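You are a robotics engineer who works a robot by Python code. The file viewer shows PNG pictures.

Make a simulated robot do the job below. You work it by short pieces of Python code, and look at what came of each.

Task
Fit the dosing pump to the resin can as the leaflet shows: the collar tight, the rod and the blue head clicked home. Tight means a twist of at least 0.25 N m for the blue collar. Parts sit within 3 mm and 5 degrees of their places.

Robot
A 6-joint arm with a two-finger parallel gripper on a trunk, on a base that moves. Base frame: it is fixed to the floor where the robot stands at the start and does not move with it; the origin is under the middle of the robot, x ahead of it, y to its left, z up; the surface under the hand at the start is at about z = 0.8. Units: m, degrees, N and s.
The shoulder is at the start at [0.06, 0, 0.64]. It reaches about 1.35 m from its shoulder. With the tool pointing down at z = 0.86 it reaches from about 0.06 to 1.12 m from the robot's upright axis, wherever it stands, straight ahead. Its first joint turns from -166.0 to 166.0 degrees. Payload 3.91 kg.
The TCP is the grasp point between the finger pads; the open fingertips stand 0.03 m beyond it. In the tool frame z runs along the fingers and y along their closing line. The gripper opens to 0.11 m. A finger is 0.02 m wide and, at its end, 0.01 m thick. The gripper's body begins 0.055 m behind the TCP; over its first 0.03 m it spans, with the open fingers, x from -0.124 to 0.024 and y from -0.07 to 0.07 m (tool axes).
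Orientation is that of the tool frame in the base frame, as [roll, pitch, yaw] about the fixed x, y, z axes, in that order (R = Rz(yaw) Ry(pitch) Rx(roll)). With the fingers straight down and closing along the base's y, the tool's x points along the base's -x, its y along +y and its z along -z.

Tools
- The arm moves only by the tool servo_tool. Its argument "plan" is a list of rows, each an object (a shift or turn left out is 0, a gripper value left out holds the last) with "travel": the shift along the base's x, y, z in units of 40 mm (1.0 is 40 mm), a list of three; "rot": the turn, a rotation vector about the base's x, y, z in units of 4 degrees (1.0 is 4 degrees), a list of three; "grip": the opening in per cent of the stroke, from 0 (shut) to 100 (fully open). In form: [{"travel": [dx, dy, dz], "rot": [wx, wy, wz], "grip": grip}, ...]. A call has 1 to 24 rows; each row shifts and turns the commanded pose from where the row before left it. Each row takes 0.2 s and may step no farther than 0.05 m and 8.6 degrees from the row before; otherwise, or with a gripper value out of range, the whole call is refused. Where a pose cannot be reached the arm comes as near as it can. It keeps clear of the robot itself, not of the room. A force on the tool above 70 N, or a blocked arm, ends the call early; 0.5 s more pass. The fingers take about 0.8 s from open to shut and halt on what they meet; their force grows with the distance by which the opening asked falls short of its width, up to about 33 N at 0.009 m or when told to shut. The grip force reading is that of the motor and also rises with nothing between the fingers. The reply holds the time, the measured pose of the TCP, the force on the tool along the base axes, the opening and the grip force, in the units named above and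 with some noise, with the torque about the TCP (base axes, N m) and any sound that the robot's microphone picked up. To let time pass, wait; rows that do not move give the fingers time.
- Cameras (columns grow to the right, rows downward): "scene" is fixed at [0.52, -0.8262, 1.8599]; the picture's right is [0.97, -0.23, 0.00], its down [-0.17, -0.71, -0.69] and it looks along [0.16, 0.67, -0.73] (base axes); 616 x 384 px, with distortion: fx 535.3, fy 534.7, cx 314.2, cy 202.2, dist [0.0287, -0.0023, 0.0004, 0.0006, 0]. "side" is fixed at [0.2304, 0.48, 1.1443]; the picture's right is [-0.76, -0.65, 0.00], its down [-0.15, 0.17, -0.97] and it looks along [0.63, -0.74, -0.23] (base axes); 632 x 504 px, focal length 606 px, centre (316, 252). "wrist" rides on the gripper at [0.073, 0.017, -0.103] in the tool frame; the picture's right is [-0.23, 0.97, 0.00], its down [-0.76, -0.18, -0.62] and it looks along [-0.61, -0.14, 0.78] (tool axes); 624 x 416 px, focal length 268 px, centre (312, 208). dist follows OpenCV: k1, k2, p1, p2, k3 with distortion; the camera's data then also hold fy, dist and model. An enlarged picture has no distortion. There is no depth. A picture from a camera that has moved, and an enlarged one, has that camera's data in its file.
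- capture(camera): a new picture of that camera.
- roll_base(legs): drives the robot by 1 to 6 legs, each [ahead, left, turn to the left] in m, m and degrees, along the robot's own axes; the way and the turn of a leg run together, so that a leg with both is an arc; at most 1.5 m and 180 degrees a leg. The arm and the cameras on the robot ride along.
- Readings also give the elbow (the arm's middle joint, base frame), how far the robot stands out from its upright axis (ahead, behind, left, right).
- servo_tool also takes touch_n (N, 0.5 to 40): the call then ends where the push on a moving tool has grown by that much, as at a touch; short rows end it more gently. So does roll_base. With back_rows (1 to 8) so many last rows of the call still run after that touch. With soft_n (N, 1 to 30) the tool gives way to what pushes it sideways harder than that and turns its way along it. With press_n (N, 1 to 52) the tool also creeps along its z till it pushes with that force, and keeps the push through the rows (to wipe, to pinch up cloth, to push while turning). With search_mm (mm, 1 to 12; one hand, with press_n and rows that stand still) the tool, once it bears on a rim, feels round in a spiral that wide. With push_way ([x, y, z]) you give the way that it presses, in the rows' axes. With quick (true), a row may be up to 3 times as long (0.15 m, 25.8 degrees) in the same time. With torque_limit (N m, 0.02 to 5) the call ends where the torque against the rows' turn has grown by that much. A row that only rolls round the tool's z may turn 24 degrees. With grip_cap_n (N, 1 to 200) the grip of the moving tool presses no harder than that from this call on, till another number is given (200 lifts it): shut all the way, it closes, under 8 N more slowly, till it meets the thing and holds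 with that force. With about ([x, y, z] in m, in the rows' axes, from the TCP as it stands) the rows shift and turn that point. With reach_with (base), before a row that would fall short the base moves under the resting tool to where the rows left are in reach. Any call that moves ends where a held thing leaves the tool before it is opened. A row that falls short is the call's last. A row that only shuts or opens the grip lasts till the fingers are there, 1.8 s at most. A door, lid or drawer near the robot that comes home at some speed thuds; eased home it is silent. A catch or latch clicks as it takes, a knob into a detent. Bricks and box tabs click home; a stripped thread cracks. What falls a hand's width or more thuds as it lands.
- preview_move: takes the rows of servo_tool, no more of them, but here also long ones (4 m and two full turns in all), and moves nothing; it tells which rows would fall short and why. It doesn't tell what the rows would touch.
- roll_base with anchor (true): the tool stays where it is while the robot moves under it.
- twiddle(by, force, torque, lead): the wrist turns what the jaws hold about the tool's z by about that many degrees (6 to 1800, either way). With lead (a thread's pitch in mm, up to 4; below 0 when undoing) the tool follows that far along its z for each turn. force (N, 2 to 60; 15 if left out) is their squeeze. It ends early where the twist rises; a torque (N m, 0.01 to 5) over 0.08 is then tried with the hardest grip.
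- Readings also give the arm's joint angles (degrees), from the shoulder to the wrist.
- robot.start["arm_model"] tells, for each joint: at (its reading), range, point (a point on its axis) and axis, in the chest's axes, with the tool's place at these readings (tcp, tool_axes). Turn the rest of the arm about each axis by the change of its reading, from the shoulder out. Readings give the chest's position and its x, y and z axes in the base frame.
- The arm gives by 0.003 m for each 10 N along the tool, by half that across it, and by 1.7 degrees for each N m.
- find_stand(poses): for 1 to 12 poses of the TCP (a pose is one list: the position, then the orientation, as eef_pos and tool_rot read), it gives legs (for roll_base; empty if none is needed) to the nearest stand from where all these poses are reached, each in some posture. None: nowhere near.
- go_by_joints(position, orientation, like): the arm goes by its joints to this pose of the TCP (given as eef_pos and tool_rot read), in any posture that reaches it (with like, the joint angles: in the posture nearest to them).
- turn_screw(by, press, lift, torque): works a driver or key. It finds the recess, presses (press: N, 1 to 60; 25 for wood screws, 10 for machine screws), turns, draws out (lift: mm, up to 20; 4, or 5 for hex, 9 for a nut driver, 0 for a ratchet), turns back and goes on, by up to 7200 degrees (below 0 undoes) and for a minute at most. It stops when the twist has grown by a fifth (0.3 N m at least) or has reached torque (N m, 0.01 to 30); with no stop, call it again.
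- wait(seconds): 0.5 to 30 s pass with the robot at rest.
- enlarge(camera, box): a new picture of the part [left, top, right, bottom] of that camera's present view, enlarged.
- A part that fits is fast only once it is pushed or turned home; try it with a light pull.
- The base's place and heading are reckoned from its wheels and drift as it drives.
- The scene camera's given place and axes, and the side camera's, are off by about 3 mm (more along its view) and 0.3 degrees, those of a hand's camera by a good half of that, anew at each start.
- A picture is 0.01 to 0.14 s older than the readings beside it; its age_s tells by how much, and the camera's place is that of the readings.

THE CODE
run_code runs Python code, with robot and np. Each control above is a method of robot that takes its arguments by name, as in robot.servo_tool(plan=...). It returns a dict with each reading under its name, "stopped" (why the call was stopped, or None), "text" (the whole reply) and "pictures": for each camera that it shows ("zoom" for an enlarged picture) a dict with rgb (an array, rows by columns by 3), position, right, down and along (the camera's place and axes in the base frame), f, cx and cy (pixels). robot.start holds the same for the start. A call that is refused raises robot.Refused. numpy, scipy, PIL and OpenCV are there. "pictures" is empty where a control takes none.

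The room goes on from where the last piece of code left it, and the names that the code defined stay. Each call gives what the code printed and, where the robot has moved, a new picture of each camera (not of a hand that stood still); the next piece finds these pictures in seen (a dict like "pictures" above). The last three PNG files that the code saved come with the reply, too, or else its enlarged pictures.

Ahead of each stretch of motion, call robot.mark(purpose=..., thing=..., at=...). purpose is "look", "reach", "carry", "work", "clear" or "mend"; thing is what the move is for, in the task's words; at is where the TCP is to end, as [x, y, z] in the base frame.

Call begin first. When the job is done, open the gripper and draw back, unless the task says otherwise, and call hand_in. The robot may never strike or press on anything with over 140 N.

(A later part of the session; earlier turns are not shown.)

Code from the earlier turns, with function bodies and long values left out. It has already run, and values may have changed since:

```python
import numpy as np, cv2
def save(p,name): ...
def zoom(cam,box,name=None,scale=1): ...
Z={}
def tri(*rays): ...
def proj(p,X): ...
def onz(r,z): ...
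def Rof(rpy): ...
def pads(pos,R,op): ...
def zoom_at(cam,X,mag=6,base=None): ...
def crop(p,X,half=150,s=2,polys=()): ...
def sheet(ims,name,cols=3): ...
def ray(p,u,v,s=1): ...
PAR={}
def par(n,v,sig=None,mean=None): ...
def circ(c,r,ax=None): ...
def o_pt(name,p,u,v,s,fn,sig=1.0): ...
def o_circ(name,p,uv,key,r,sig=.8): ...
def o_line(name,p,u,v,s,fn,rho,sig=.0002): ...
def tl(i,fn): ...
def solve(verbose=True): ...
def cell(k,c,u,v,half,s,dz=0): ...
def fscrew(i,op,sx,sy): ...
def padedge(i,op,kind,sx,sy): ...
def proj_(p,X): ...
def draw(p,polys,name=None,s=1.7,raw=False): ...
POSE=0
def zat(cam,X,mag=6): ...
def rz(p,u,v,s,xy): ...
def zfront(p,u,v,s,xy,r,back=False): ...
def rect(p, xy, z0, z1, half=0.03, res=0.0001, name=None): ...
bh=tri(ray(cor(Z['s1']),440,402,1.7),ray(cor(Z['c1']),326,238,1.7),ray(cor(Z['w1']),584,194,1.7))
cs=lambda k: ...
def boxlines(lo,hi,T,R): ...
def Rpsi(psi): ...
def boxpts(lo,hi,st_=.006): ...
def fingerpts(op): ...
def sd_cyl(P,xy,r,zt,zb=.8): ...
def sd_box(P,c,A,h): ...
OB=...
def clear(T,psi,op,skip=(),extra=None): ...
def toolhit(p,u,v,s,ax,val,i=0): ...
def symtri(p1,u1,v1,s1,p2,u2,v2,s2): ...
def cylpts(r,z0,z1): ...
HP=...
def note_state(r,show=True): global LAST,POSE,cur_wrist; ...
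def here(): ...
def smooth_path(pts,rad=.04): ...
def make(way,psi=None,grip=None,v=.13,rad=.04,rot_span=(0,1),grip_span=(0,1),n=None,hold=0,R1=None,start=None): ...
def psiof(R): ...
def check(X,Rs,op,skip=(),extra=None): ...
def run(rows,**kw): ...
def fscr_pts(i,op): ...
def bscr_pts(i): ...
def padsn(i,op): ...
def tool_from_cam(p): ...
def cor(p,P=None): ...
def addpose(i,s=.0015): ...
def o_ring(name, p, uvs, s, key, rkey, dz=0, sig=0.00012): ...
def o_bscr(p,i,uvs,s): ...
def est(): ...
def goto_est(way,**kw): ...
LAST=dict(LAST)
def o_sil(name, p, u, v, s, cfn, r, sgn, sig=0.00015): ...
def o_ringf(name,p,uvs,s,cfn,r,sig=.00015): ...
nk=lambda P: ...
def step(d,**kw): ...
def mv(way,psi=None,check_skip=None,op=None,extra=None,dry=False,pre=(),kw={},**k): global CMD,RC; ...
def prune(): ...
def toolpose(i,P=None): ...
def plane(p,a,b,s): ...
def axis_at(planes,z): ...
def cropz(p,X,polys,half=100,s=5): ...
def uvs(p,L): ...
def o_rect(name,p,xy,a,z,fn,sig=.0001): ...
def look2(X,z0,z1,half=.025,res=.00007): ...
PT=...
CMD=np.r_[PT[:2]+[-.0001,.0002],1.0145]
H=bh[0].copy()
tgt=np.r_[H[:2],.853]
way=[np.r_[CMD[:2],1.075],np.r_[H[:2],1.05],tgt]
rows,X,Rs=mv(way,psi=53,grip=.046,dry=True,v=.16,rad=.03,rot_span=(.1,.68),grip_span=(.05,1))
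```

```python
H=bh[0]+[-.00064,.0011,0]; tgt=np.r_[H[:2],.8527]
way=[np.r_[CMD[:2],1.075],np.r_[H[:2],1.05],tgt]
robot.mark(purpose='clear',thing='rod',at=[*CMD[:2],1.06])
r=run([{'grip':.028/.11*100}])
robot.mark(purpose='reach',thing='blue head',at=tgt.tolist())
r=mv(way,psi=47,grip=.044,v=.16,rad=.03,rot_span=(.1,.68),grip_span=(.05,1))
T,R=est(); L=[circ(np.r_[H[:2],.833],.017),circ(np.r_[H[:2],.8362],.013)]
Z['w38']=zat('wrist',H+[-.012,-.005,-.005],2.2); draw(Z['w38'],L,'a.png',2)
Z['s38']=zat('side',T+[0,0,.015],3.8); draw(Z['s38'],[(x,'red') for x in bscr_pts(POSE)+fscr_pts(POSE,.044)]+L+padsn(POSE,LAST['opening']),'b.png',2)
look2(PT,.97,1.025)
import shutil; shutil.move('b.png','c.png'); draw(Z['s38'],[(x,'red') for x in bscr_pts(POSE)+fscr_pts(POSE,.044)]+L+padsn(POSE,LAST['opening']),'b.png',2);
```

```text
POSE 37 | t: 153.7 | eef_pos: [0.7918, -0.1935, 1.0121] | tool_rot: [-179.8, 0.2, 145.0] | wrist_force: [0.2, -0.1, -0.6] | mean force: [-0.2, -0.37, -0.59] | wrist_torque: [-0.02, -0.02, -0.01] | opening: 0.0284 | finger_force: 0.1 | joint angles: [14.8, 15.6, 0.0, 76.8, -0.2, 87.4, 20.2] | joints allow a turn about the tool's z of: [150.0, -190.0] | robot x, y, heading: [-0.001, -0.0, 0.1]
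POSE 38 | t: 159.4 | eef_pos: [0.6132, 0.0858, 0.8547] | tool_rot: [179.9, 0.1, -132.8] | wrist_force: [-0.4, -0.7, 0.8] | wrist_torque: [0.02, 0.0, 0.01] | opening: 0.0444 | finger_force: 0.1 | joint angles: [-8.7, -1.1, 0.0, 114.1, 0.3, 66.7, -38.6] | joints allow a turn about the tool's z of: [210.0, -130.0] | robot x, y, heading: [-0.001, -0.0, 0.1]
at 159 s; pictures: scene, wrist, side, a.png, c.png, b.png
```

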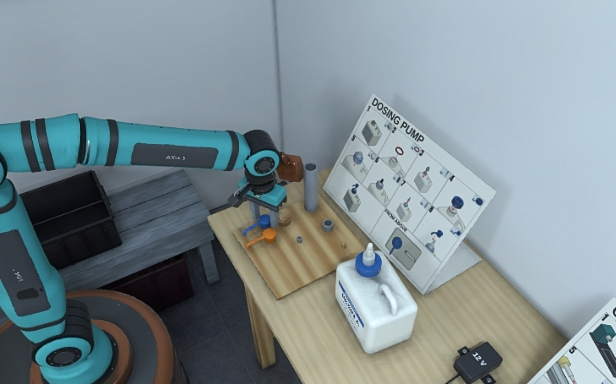

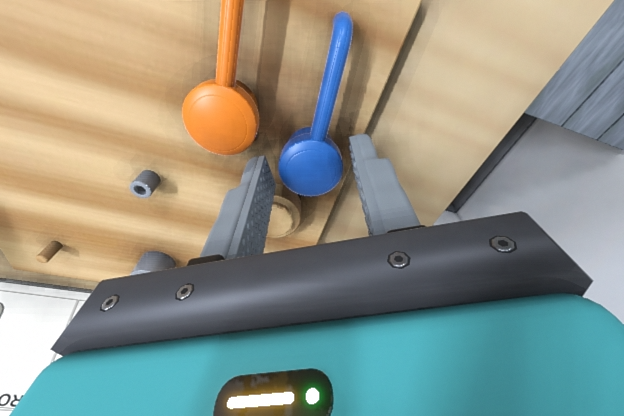

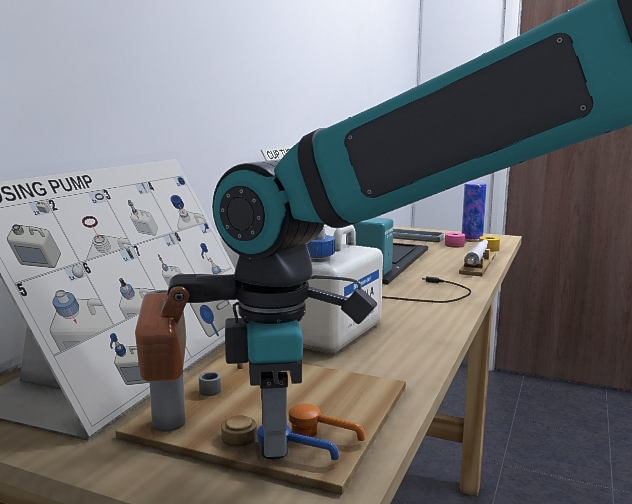

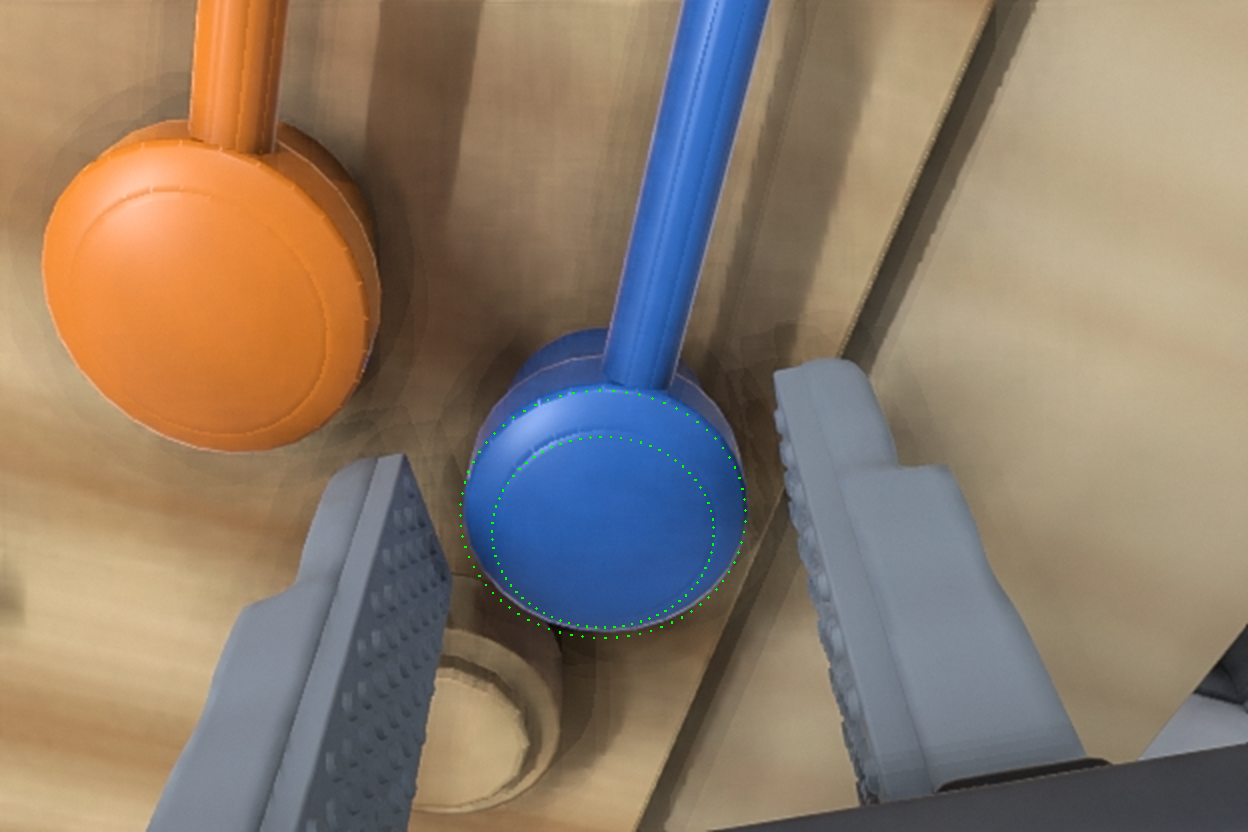

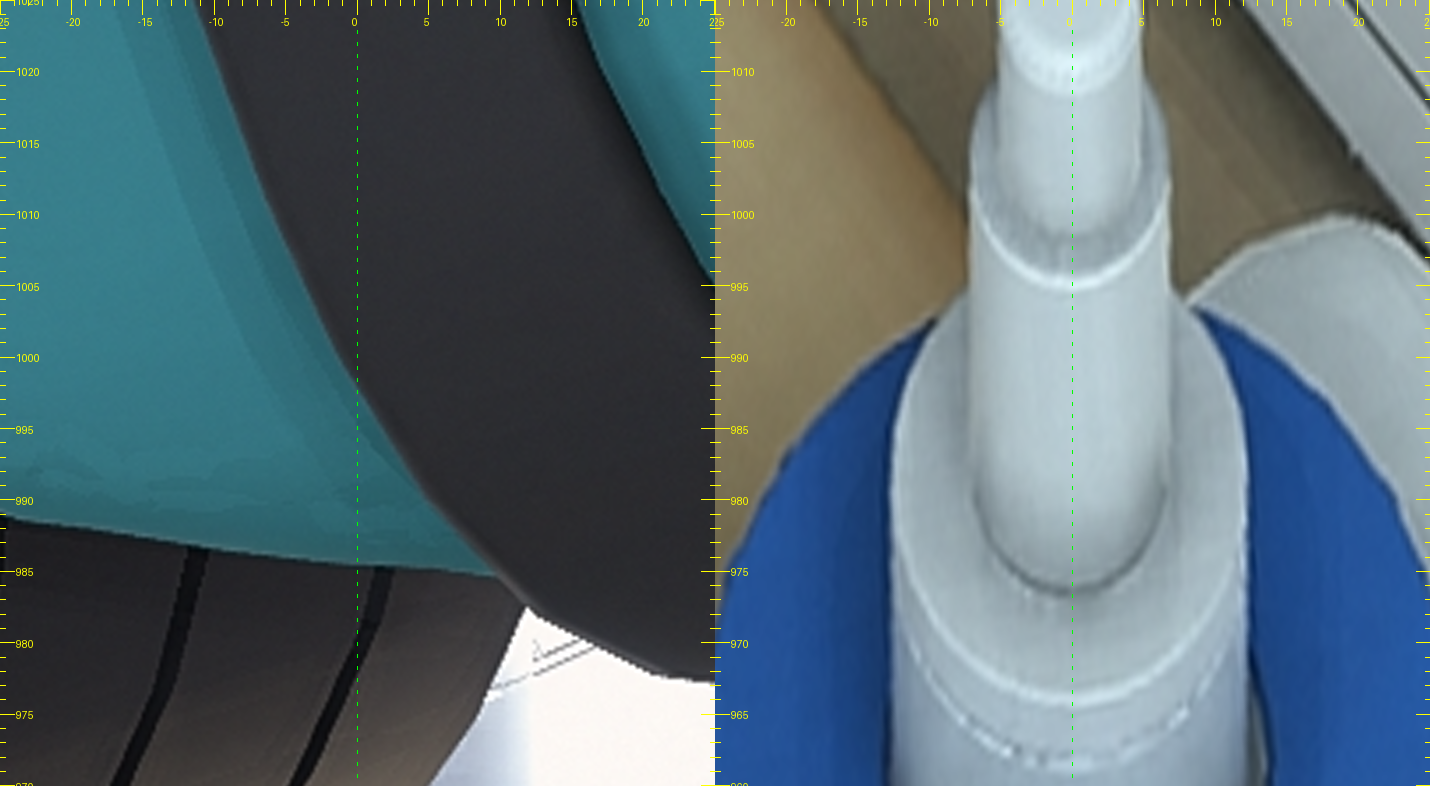

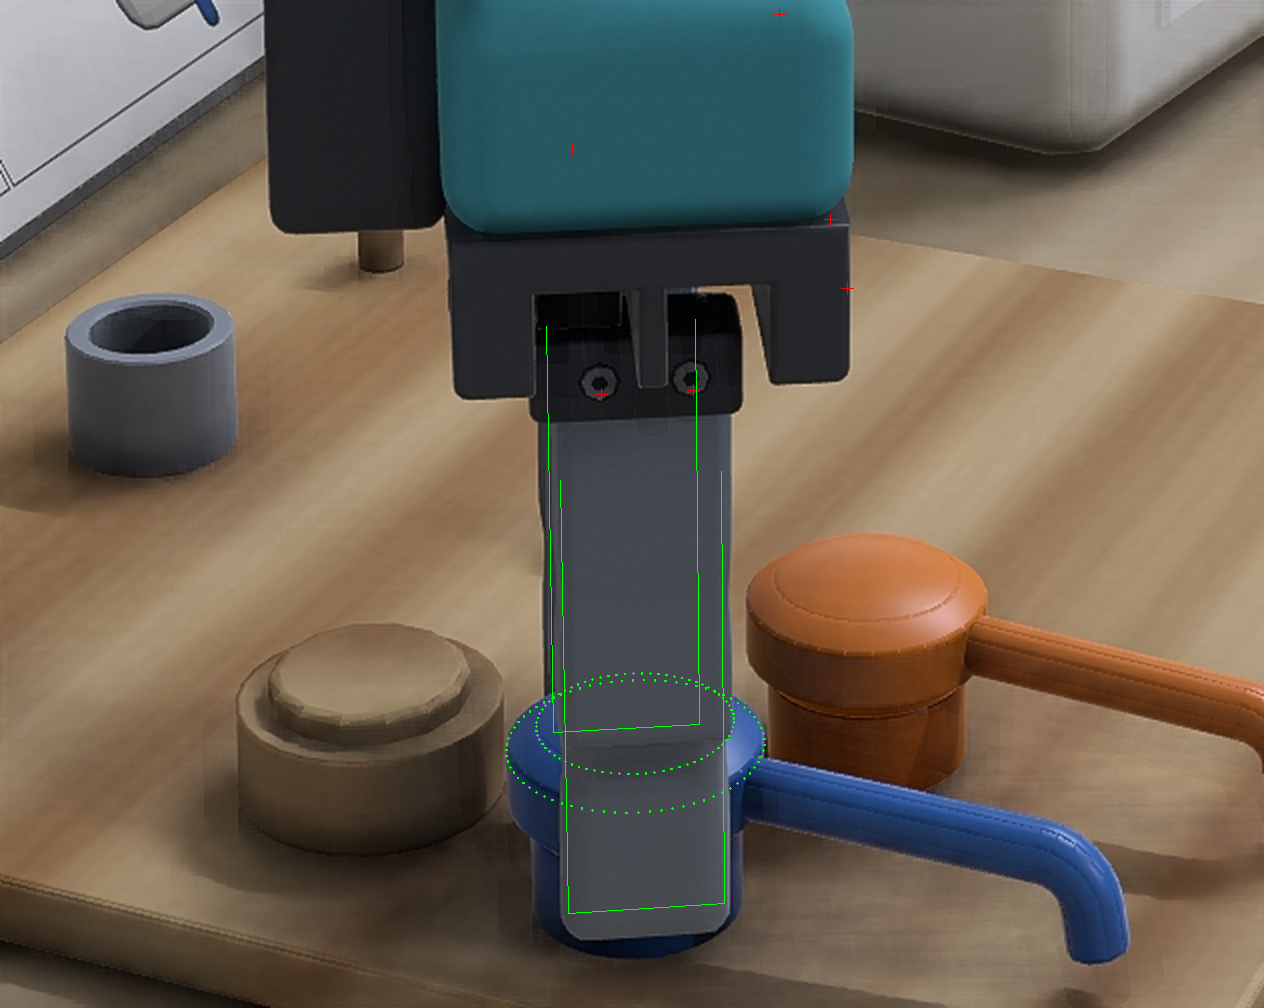

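```python
CMD=CMD+[0,0,.0015]
q=cor(Z['w38']); a=onz(ray(q,643,365,2),.8285); b=onz(ray(q,725,5,2),.8285); print('spout',np.degrees(np.arctan2(*(b-a)[[1,0]])),np.degrees(np.arctan2(*(b-H)[[1,0]])))
r=run([step([0,0,-1.5],grip=.039/.11*100),{'grip':0}]); CMD=CMD-[0,0,.0015]
T,R=est(); Z['w39']=zat('wrist',H+[-.025,-.01,-.005],2); draw(Z['w39'],[],'a.png',2)
```

```text
spout -157.1875813547721 -158.20732494456158
POSE 39 | t: 160.3 | eef_pos: [0.613, 0.0862, 0.8545] | tool_rot: [179.9, 0.1, -132.8] | wrist_force: [0.9, 1.5, 2.8] | wrist_torque: [0.02, -0.06, 0.0] | opening: 0.0319 | finger_force: 33.0 | joint angles: [-8.7, -1.0, 0.0, 114.2, 0.3, 66.6, -38.6] | joints allow a turn about the tool's z of: [210.0, -130.0] | robot x, y, heading: [-0.001, -0.0, 0.1]
at 160 s; pictures: scene, wrist, side, a.png
```

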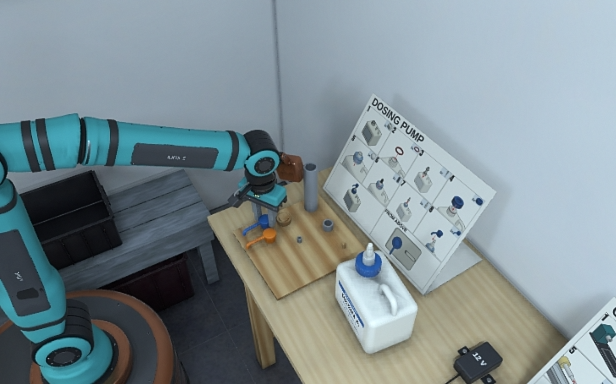

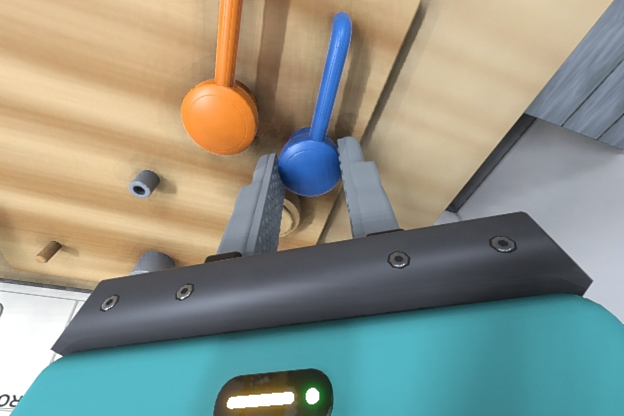

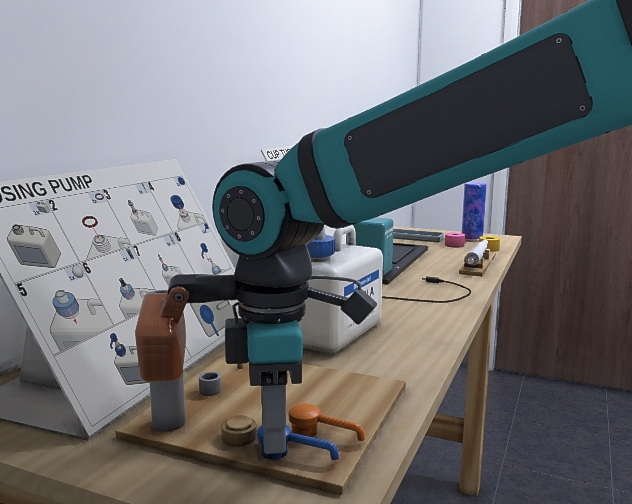

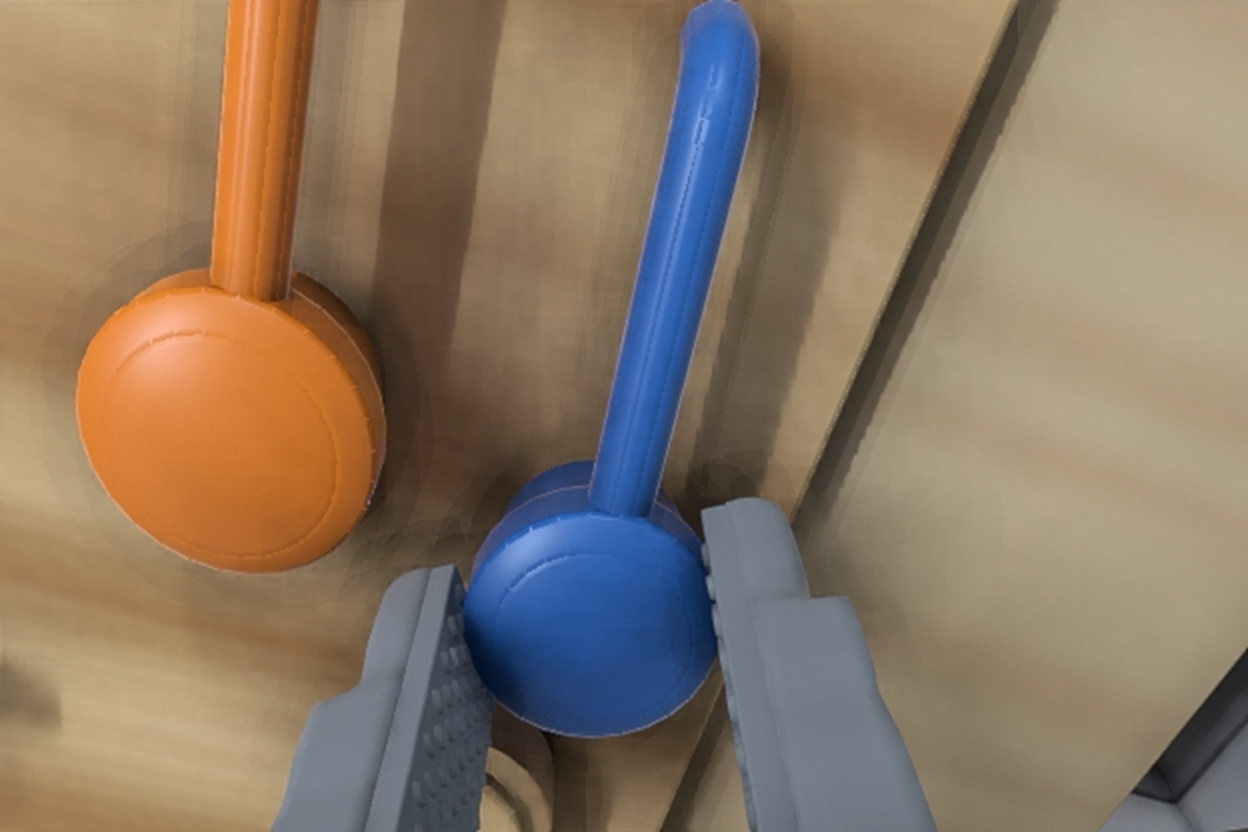

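```python
CMD=np.r_[H[:2],.8535]
q=cor(Z['w39']); a=onz(ray(q,624,495,2),.8285); b=onz(ray(q,708,135,2),.8285); sh=np.degrees(np.arctan2(*(b-a)[[1,0]])); print('spout',sh)
sh=(sh-158.2-158.5)/3
psi_t=47+(-170.3-sh); print(psi_t)
del OB['head']
tgt=np.r_[PT[:2],1.0165+.0447+.004]
ex=np.vstack([circ([0,0,-.0447],.014)])
robot.mark(purpose='carry',thing='blue head',at=[*PT[:2],1.049])
r=mv([np.r_[CMD[:2],1.04],np.r_[tgt[:2],1.11],tgt],psi=psi_t,rad=.05,v=.14,rot_span=(.25,.8),check_skip=[],op=.032,extra=ex)
T,R=est()
Z['w40']=zat('wrist',T+[-.022,-.004,-.025],1.9); draw(Z['w40'],[circ(T+R@[0,0,.0212],.017),(circ(PAR['ctop2'],.0267),'red')],'a.png',2)
look2(PT,.99,1.055,.03,.00008)
```

```text
spout -157.63750842058735
34.812502806862454
clear ((8, 'pedestal'), 0, 23) rows 22
POSE 40 | t: 165.7 | eef_pos: [0.7908, -0.1937, 1.0635] | tool_rot: [-180.0, 0.4, -144.9] | wrist_force: [-0.6, 1.4, 0.9] | wrist_torque: [0.01, 0.0, -0.03] | opening: 0.0319 | finger_force: 32.9 | joint angles: [15.0, 15.9, 0.0, 71.0, 0.4, 92.6, -50.0] | joints allow a turn about the tool's z of: [220.0, -120.0] | robot x, y, heading: [-0.001, -0.0, 0.1]
at 166 s; pictures: scene, wrist, side, a.png, b.png
```

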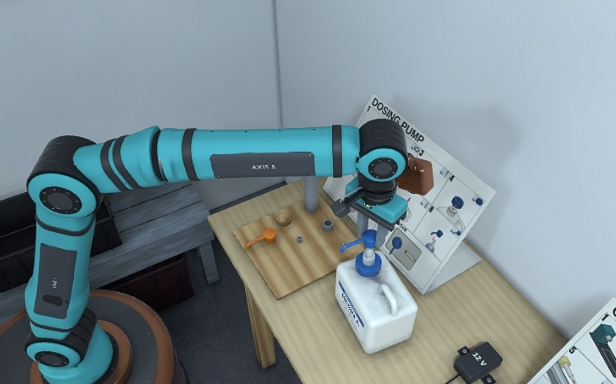

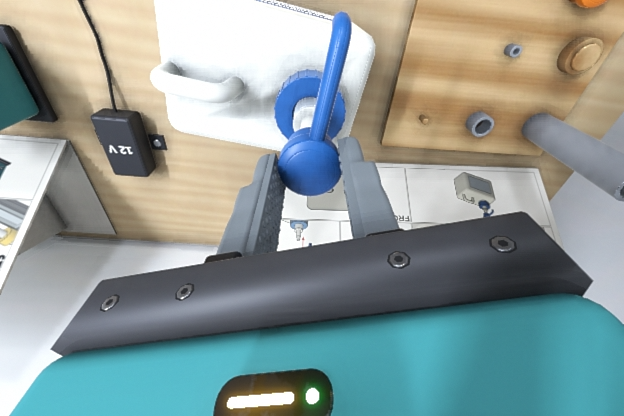

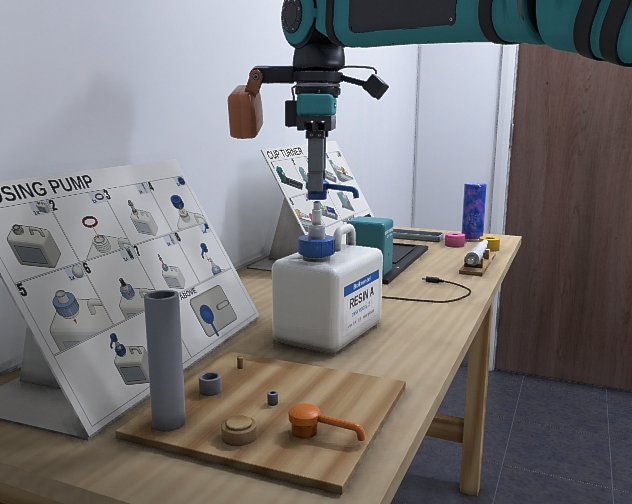

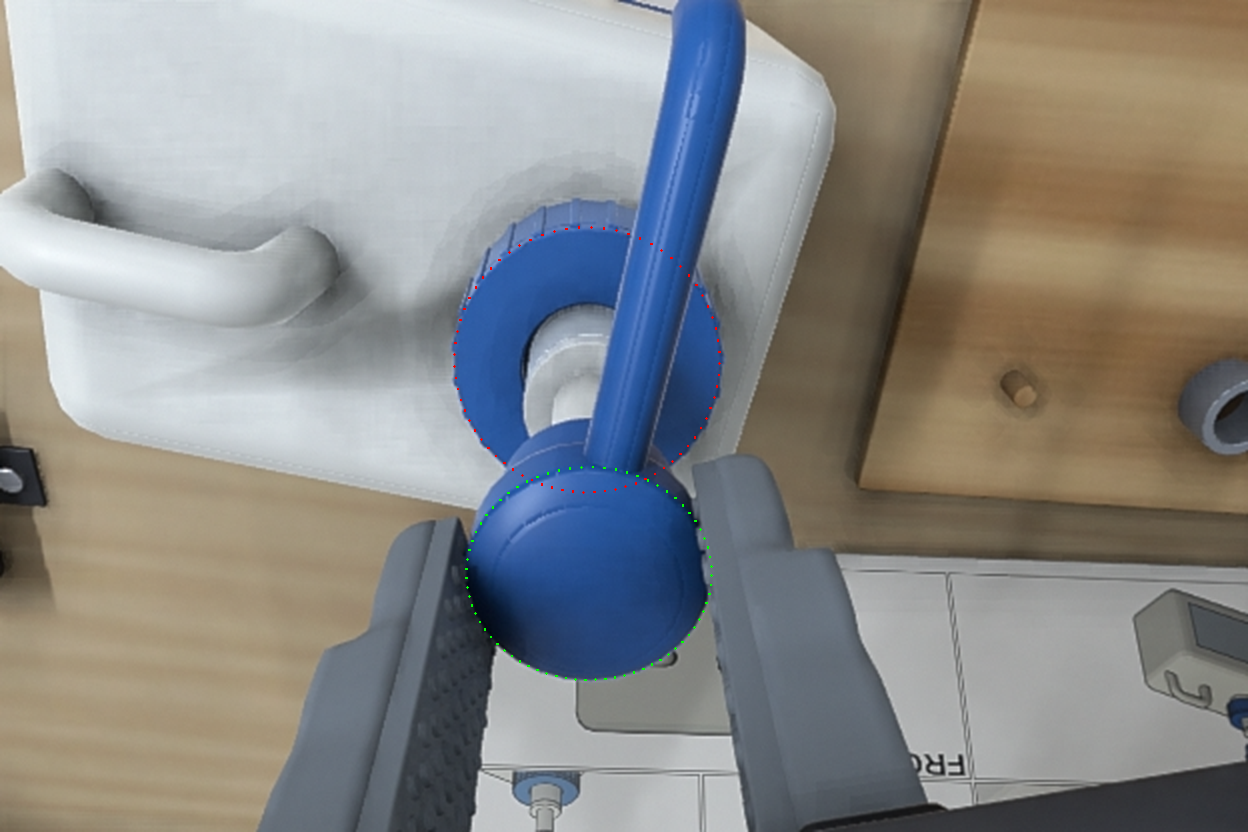

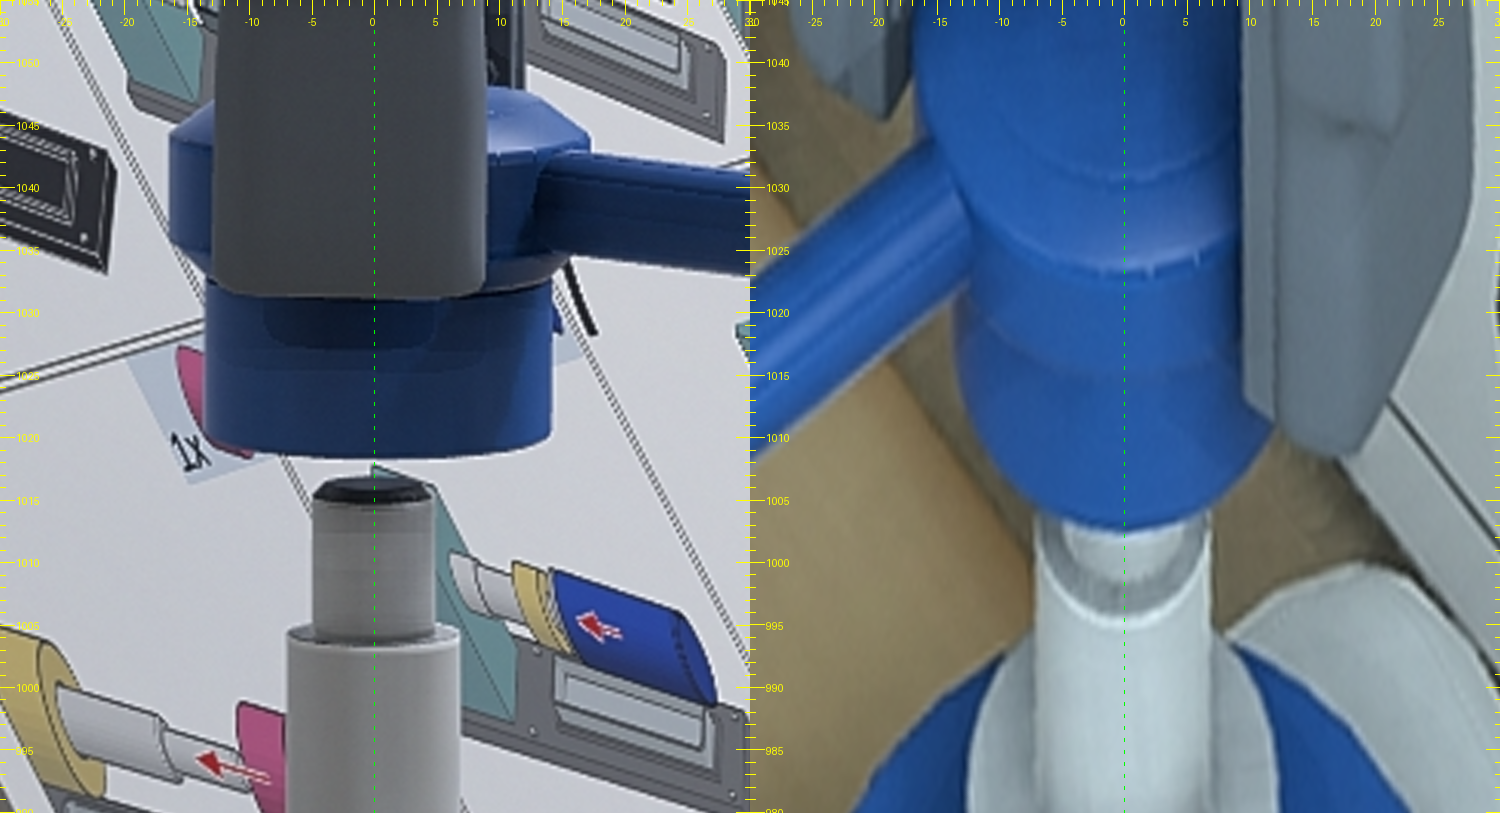

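```python
q=cor(Z['w40'])
def hd(a,b,z): 
    A,B=onz(ray(q,*a,2),z),onz(ray(q,*b,2),z); return np.degrees(np.arctan2(*(B-A)[[1,0]]))
s_=hd((619,445),(697,110),1.0395); e_=hd((470,506),(110,437),.927); h_=hd((220,289),(60,257),.963)
print('spout',s_,'can edge',e_,'handle',h_,'error',s_-(e_-90))
```

```text
spout -169.70070327834188 can edge -80.20423107442632 handle -79.4151611216127 error 0.5035277960844553
at 166 s; pictures: none, as the robot has not moved
```

```python
robot.mark(purpose='work',thing='blue head',at=[*PT[:2],1.049])
r=run([step([0,.1,-1.2],rot=[0,0,-.1]),step([0,0,-1.5]),step([0,0,-2]),step([0,0,-2.5]),step([0,0,-2.5]),step([0,0,-2]),step([0,0,-1.5]),step([0,0,-1.5])]+[step([0,0,-1])]*6,touch_n=12)
look2(PT,.975,1.04,.03,.00008)
```

```text
POSE 41 | t: 168.9 | eef_pos: [0.7909, -0.1928, 1.0485] | tool_rot: [-179.9, 0.5, -145.4] | wrist_force: [3.1, -0.9, 8.4] | wrist_torque: [-0.1, -0.14, -0.02] | opening: 0.0319 | finger_force: 33.1 | joint angles: [14.9, 15.6, 0.0, 73.1, 0.3, 90.7, -49.5] | joints allow a turn about the tool's z of: [220.0, -120.0] | robot x, y, heading: [-0.001, -0.0, 0.1] | heard: snap
at 169 s; pictures: scene, wrist, side, b.png
```

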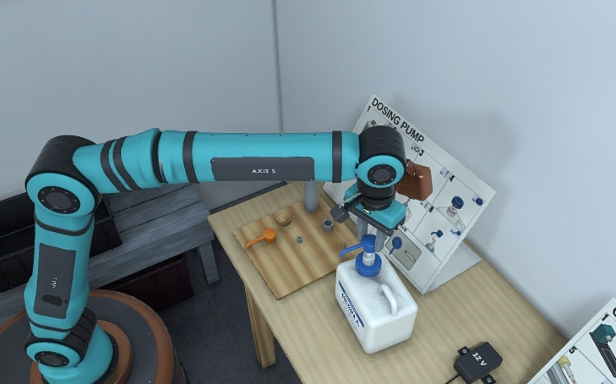

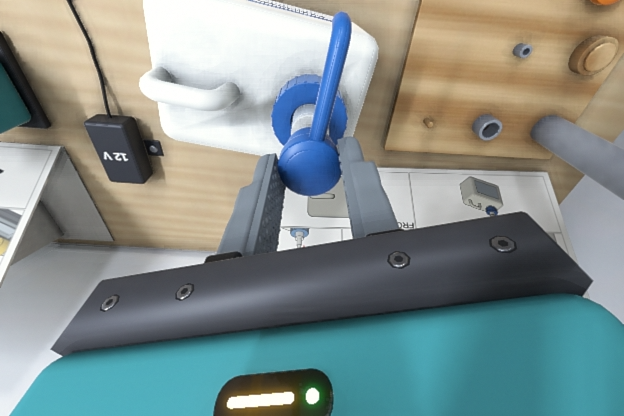

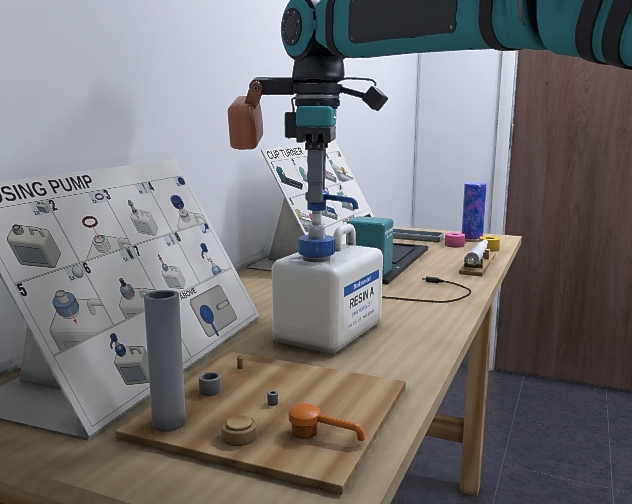

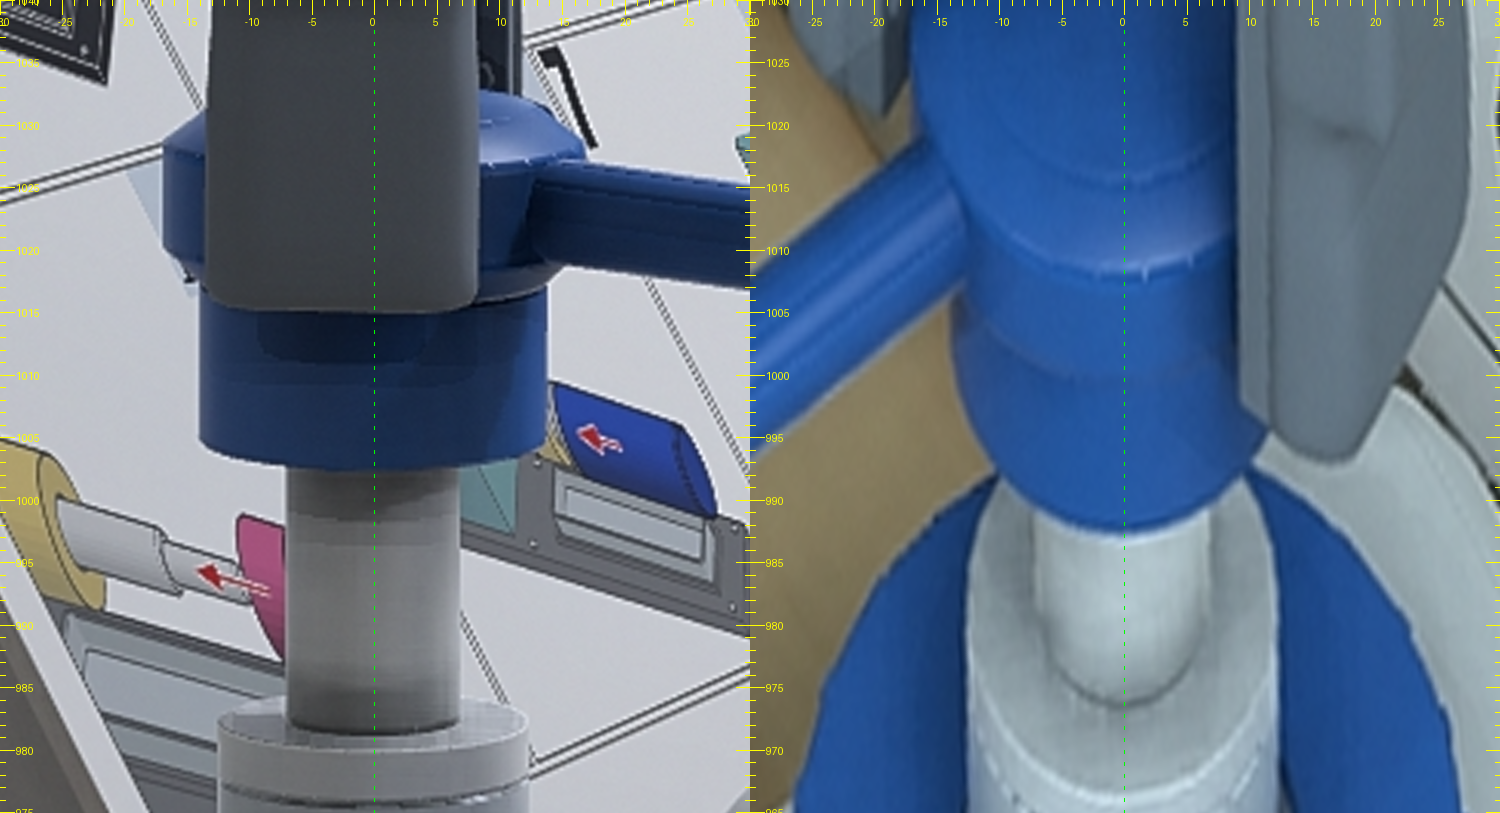

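```python
r=run([step([0,0,2]),step([0,0,2]),step([0,0,1.2]),step([0,0,.8]),step([0,0,0]),step([0,0,0]),step([0,0,0])])
look2(PT,.975,1.04,.03,.00008)
```

```text
POSE 42 | t: 170.3 | eef_pos: [0.7914, -0.1929, 1.0485] | tool_rot: [179.9, 0.4, -145.4] | wrist_force: [-1.4, -1.6, -4.7] | mean force: [-1.41, -0.64, -3.47] | wrist_torque: [-0.02, 0.05, -0.01] | opening: 0.0319 | finger_force: 33.0 | joint angles: [14.9, 15.7, 0.0, 72.9, 0.3, 91.0, -49.5] | joints allow a turn about the tool's z of: [220.0, -120.0] | robot x, y, heading: [-0.001, -0.0, 0.1]
at 170 s; pictures: scene, wrist, side, b.png
```

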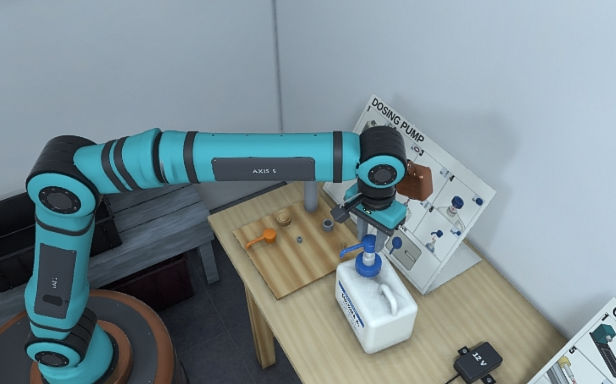

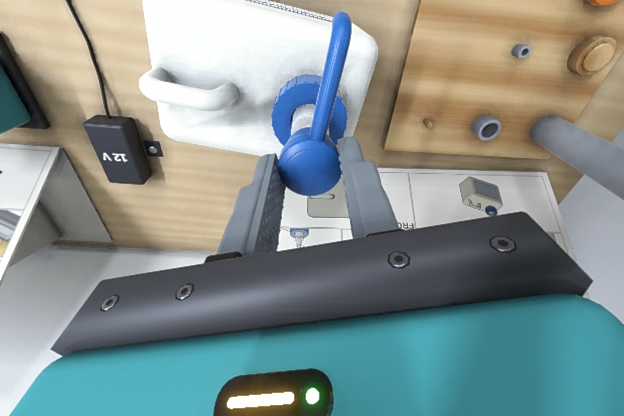

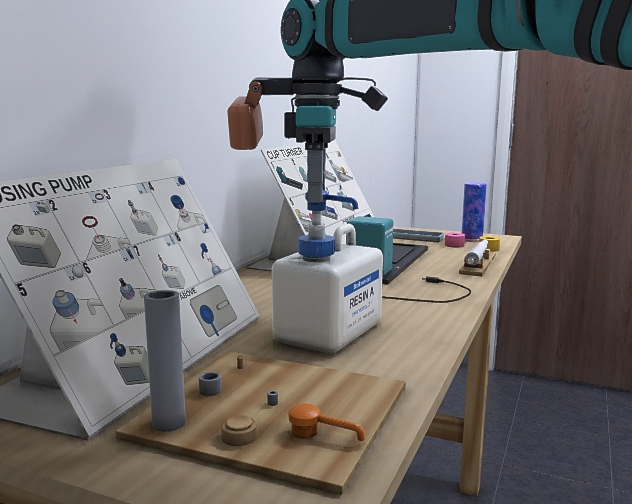

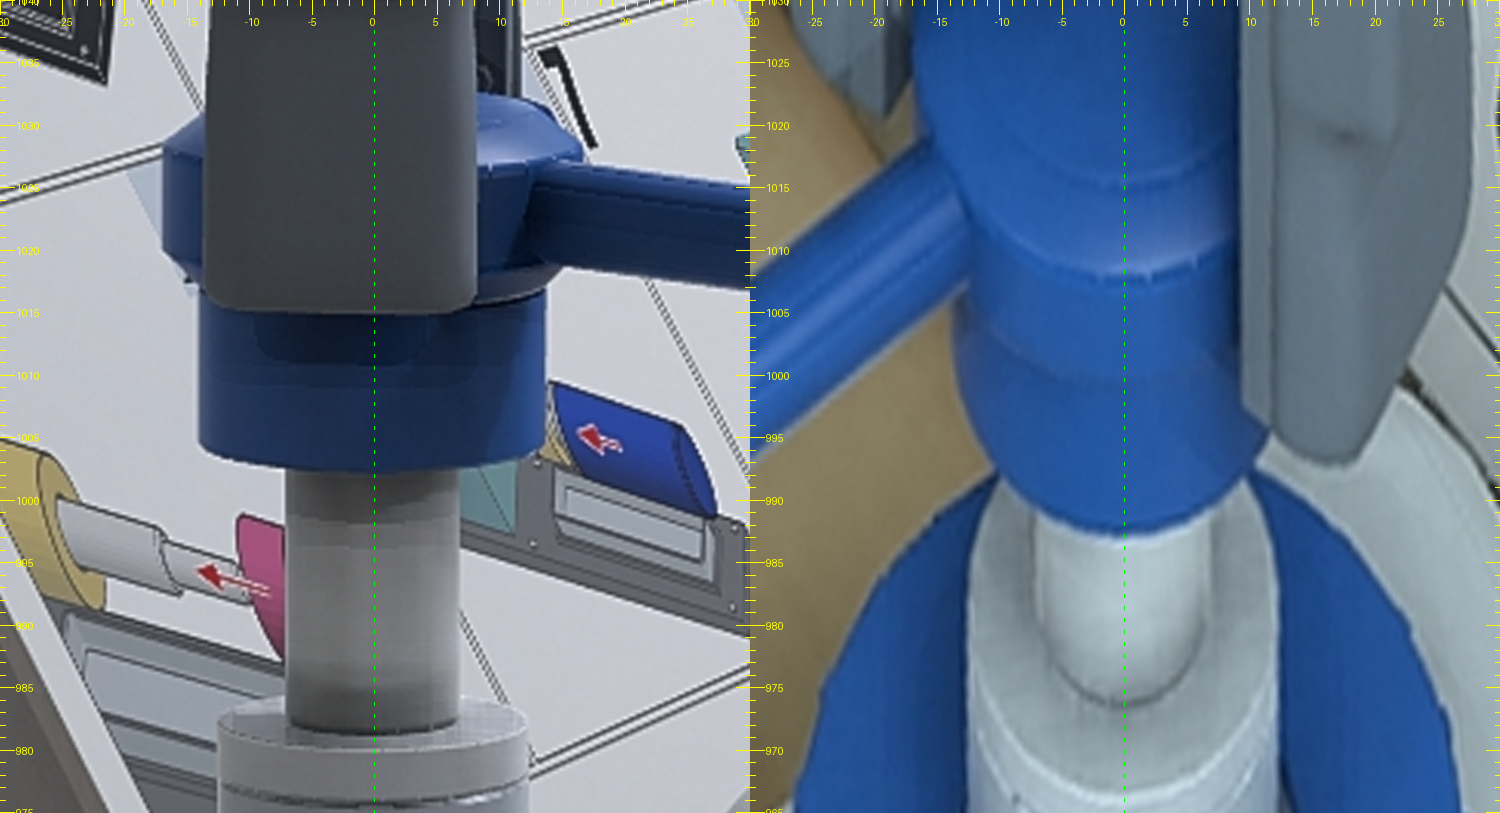

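```python
CMD=np.r_[PT[:2],1.0495]
robot.mark(purpose='clear',thing='blue head',at=[PT[0]-.05,PT[1]+.03,1.18])
r=mv([np.r_[CMD[:2],1.13],[PT[0]-.05,PT[1]+.03,1.18]],grip=.11,grip_span=(.1,1),pre=[{'grip':.05/.11*100}],v=.12)
Z['fs']=zat('side',[.79,-.21,.93],2.3); draw(Z['fs'],[],'a.png',1.8)
Z['fc']=zat('scene',[.79,-.22,.95],3); draw(Z['fc'],[],'b.png',2)
Z['fb']=zat('scene',[.70,-.04,.83],2); draw(Z['fb'],[],'c.png',2)
```

```text
POSE 43 | t: 173.8 | eef_pos: [0.7434, -0.1623, 1.1807] | tool_rot: [179.6, 0.1, -145.4] | wrist_force: [-0.1, 1.0, -0.4] | wrist_torque: [0.02, 0.02, 0.02] | opening: 0.1098 | finger_force: 0.1 | joint angles: [13.5, 13.0, 0.0, 62.4, 0.4, 104.4, -48.0] | joints allow a turn about the tool's z of: [200.0, -110.0] | robot x, y, heading: [-0.001, -0.0, 0.1]
at 174 s; pictures: scene, wrist, side, a.png, b.png, c.png
```

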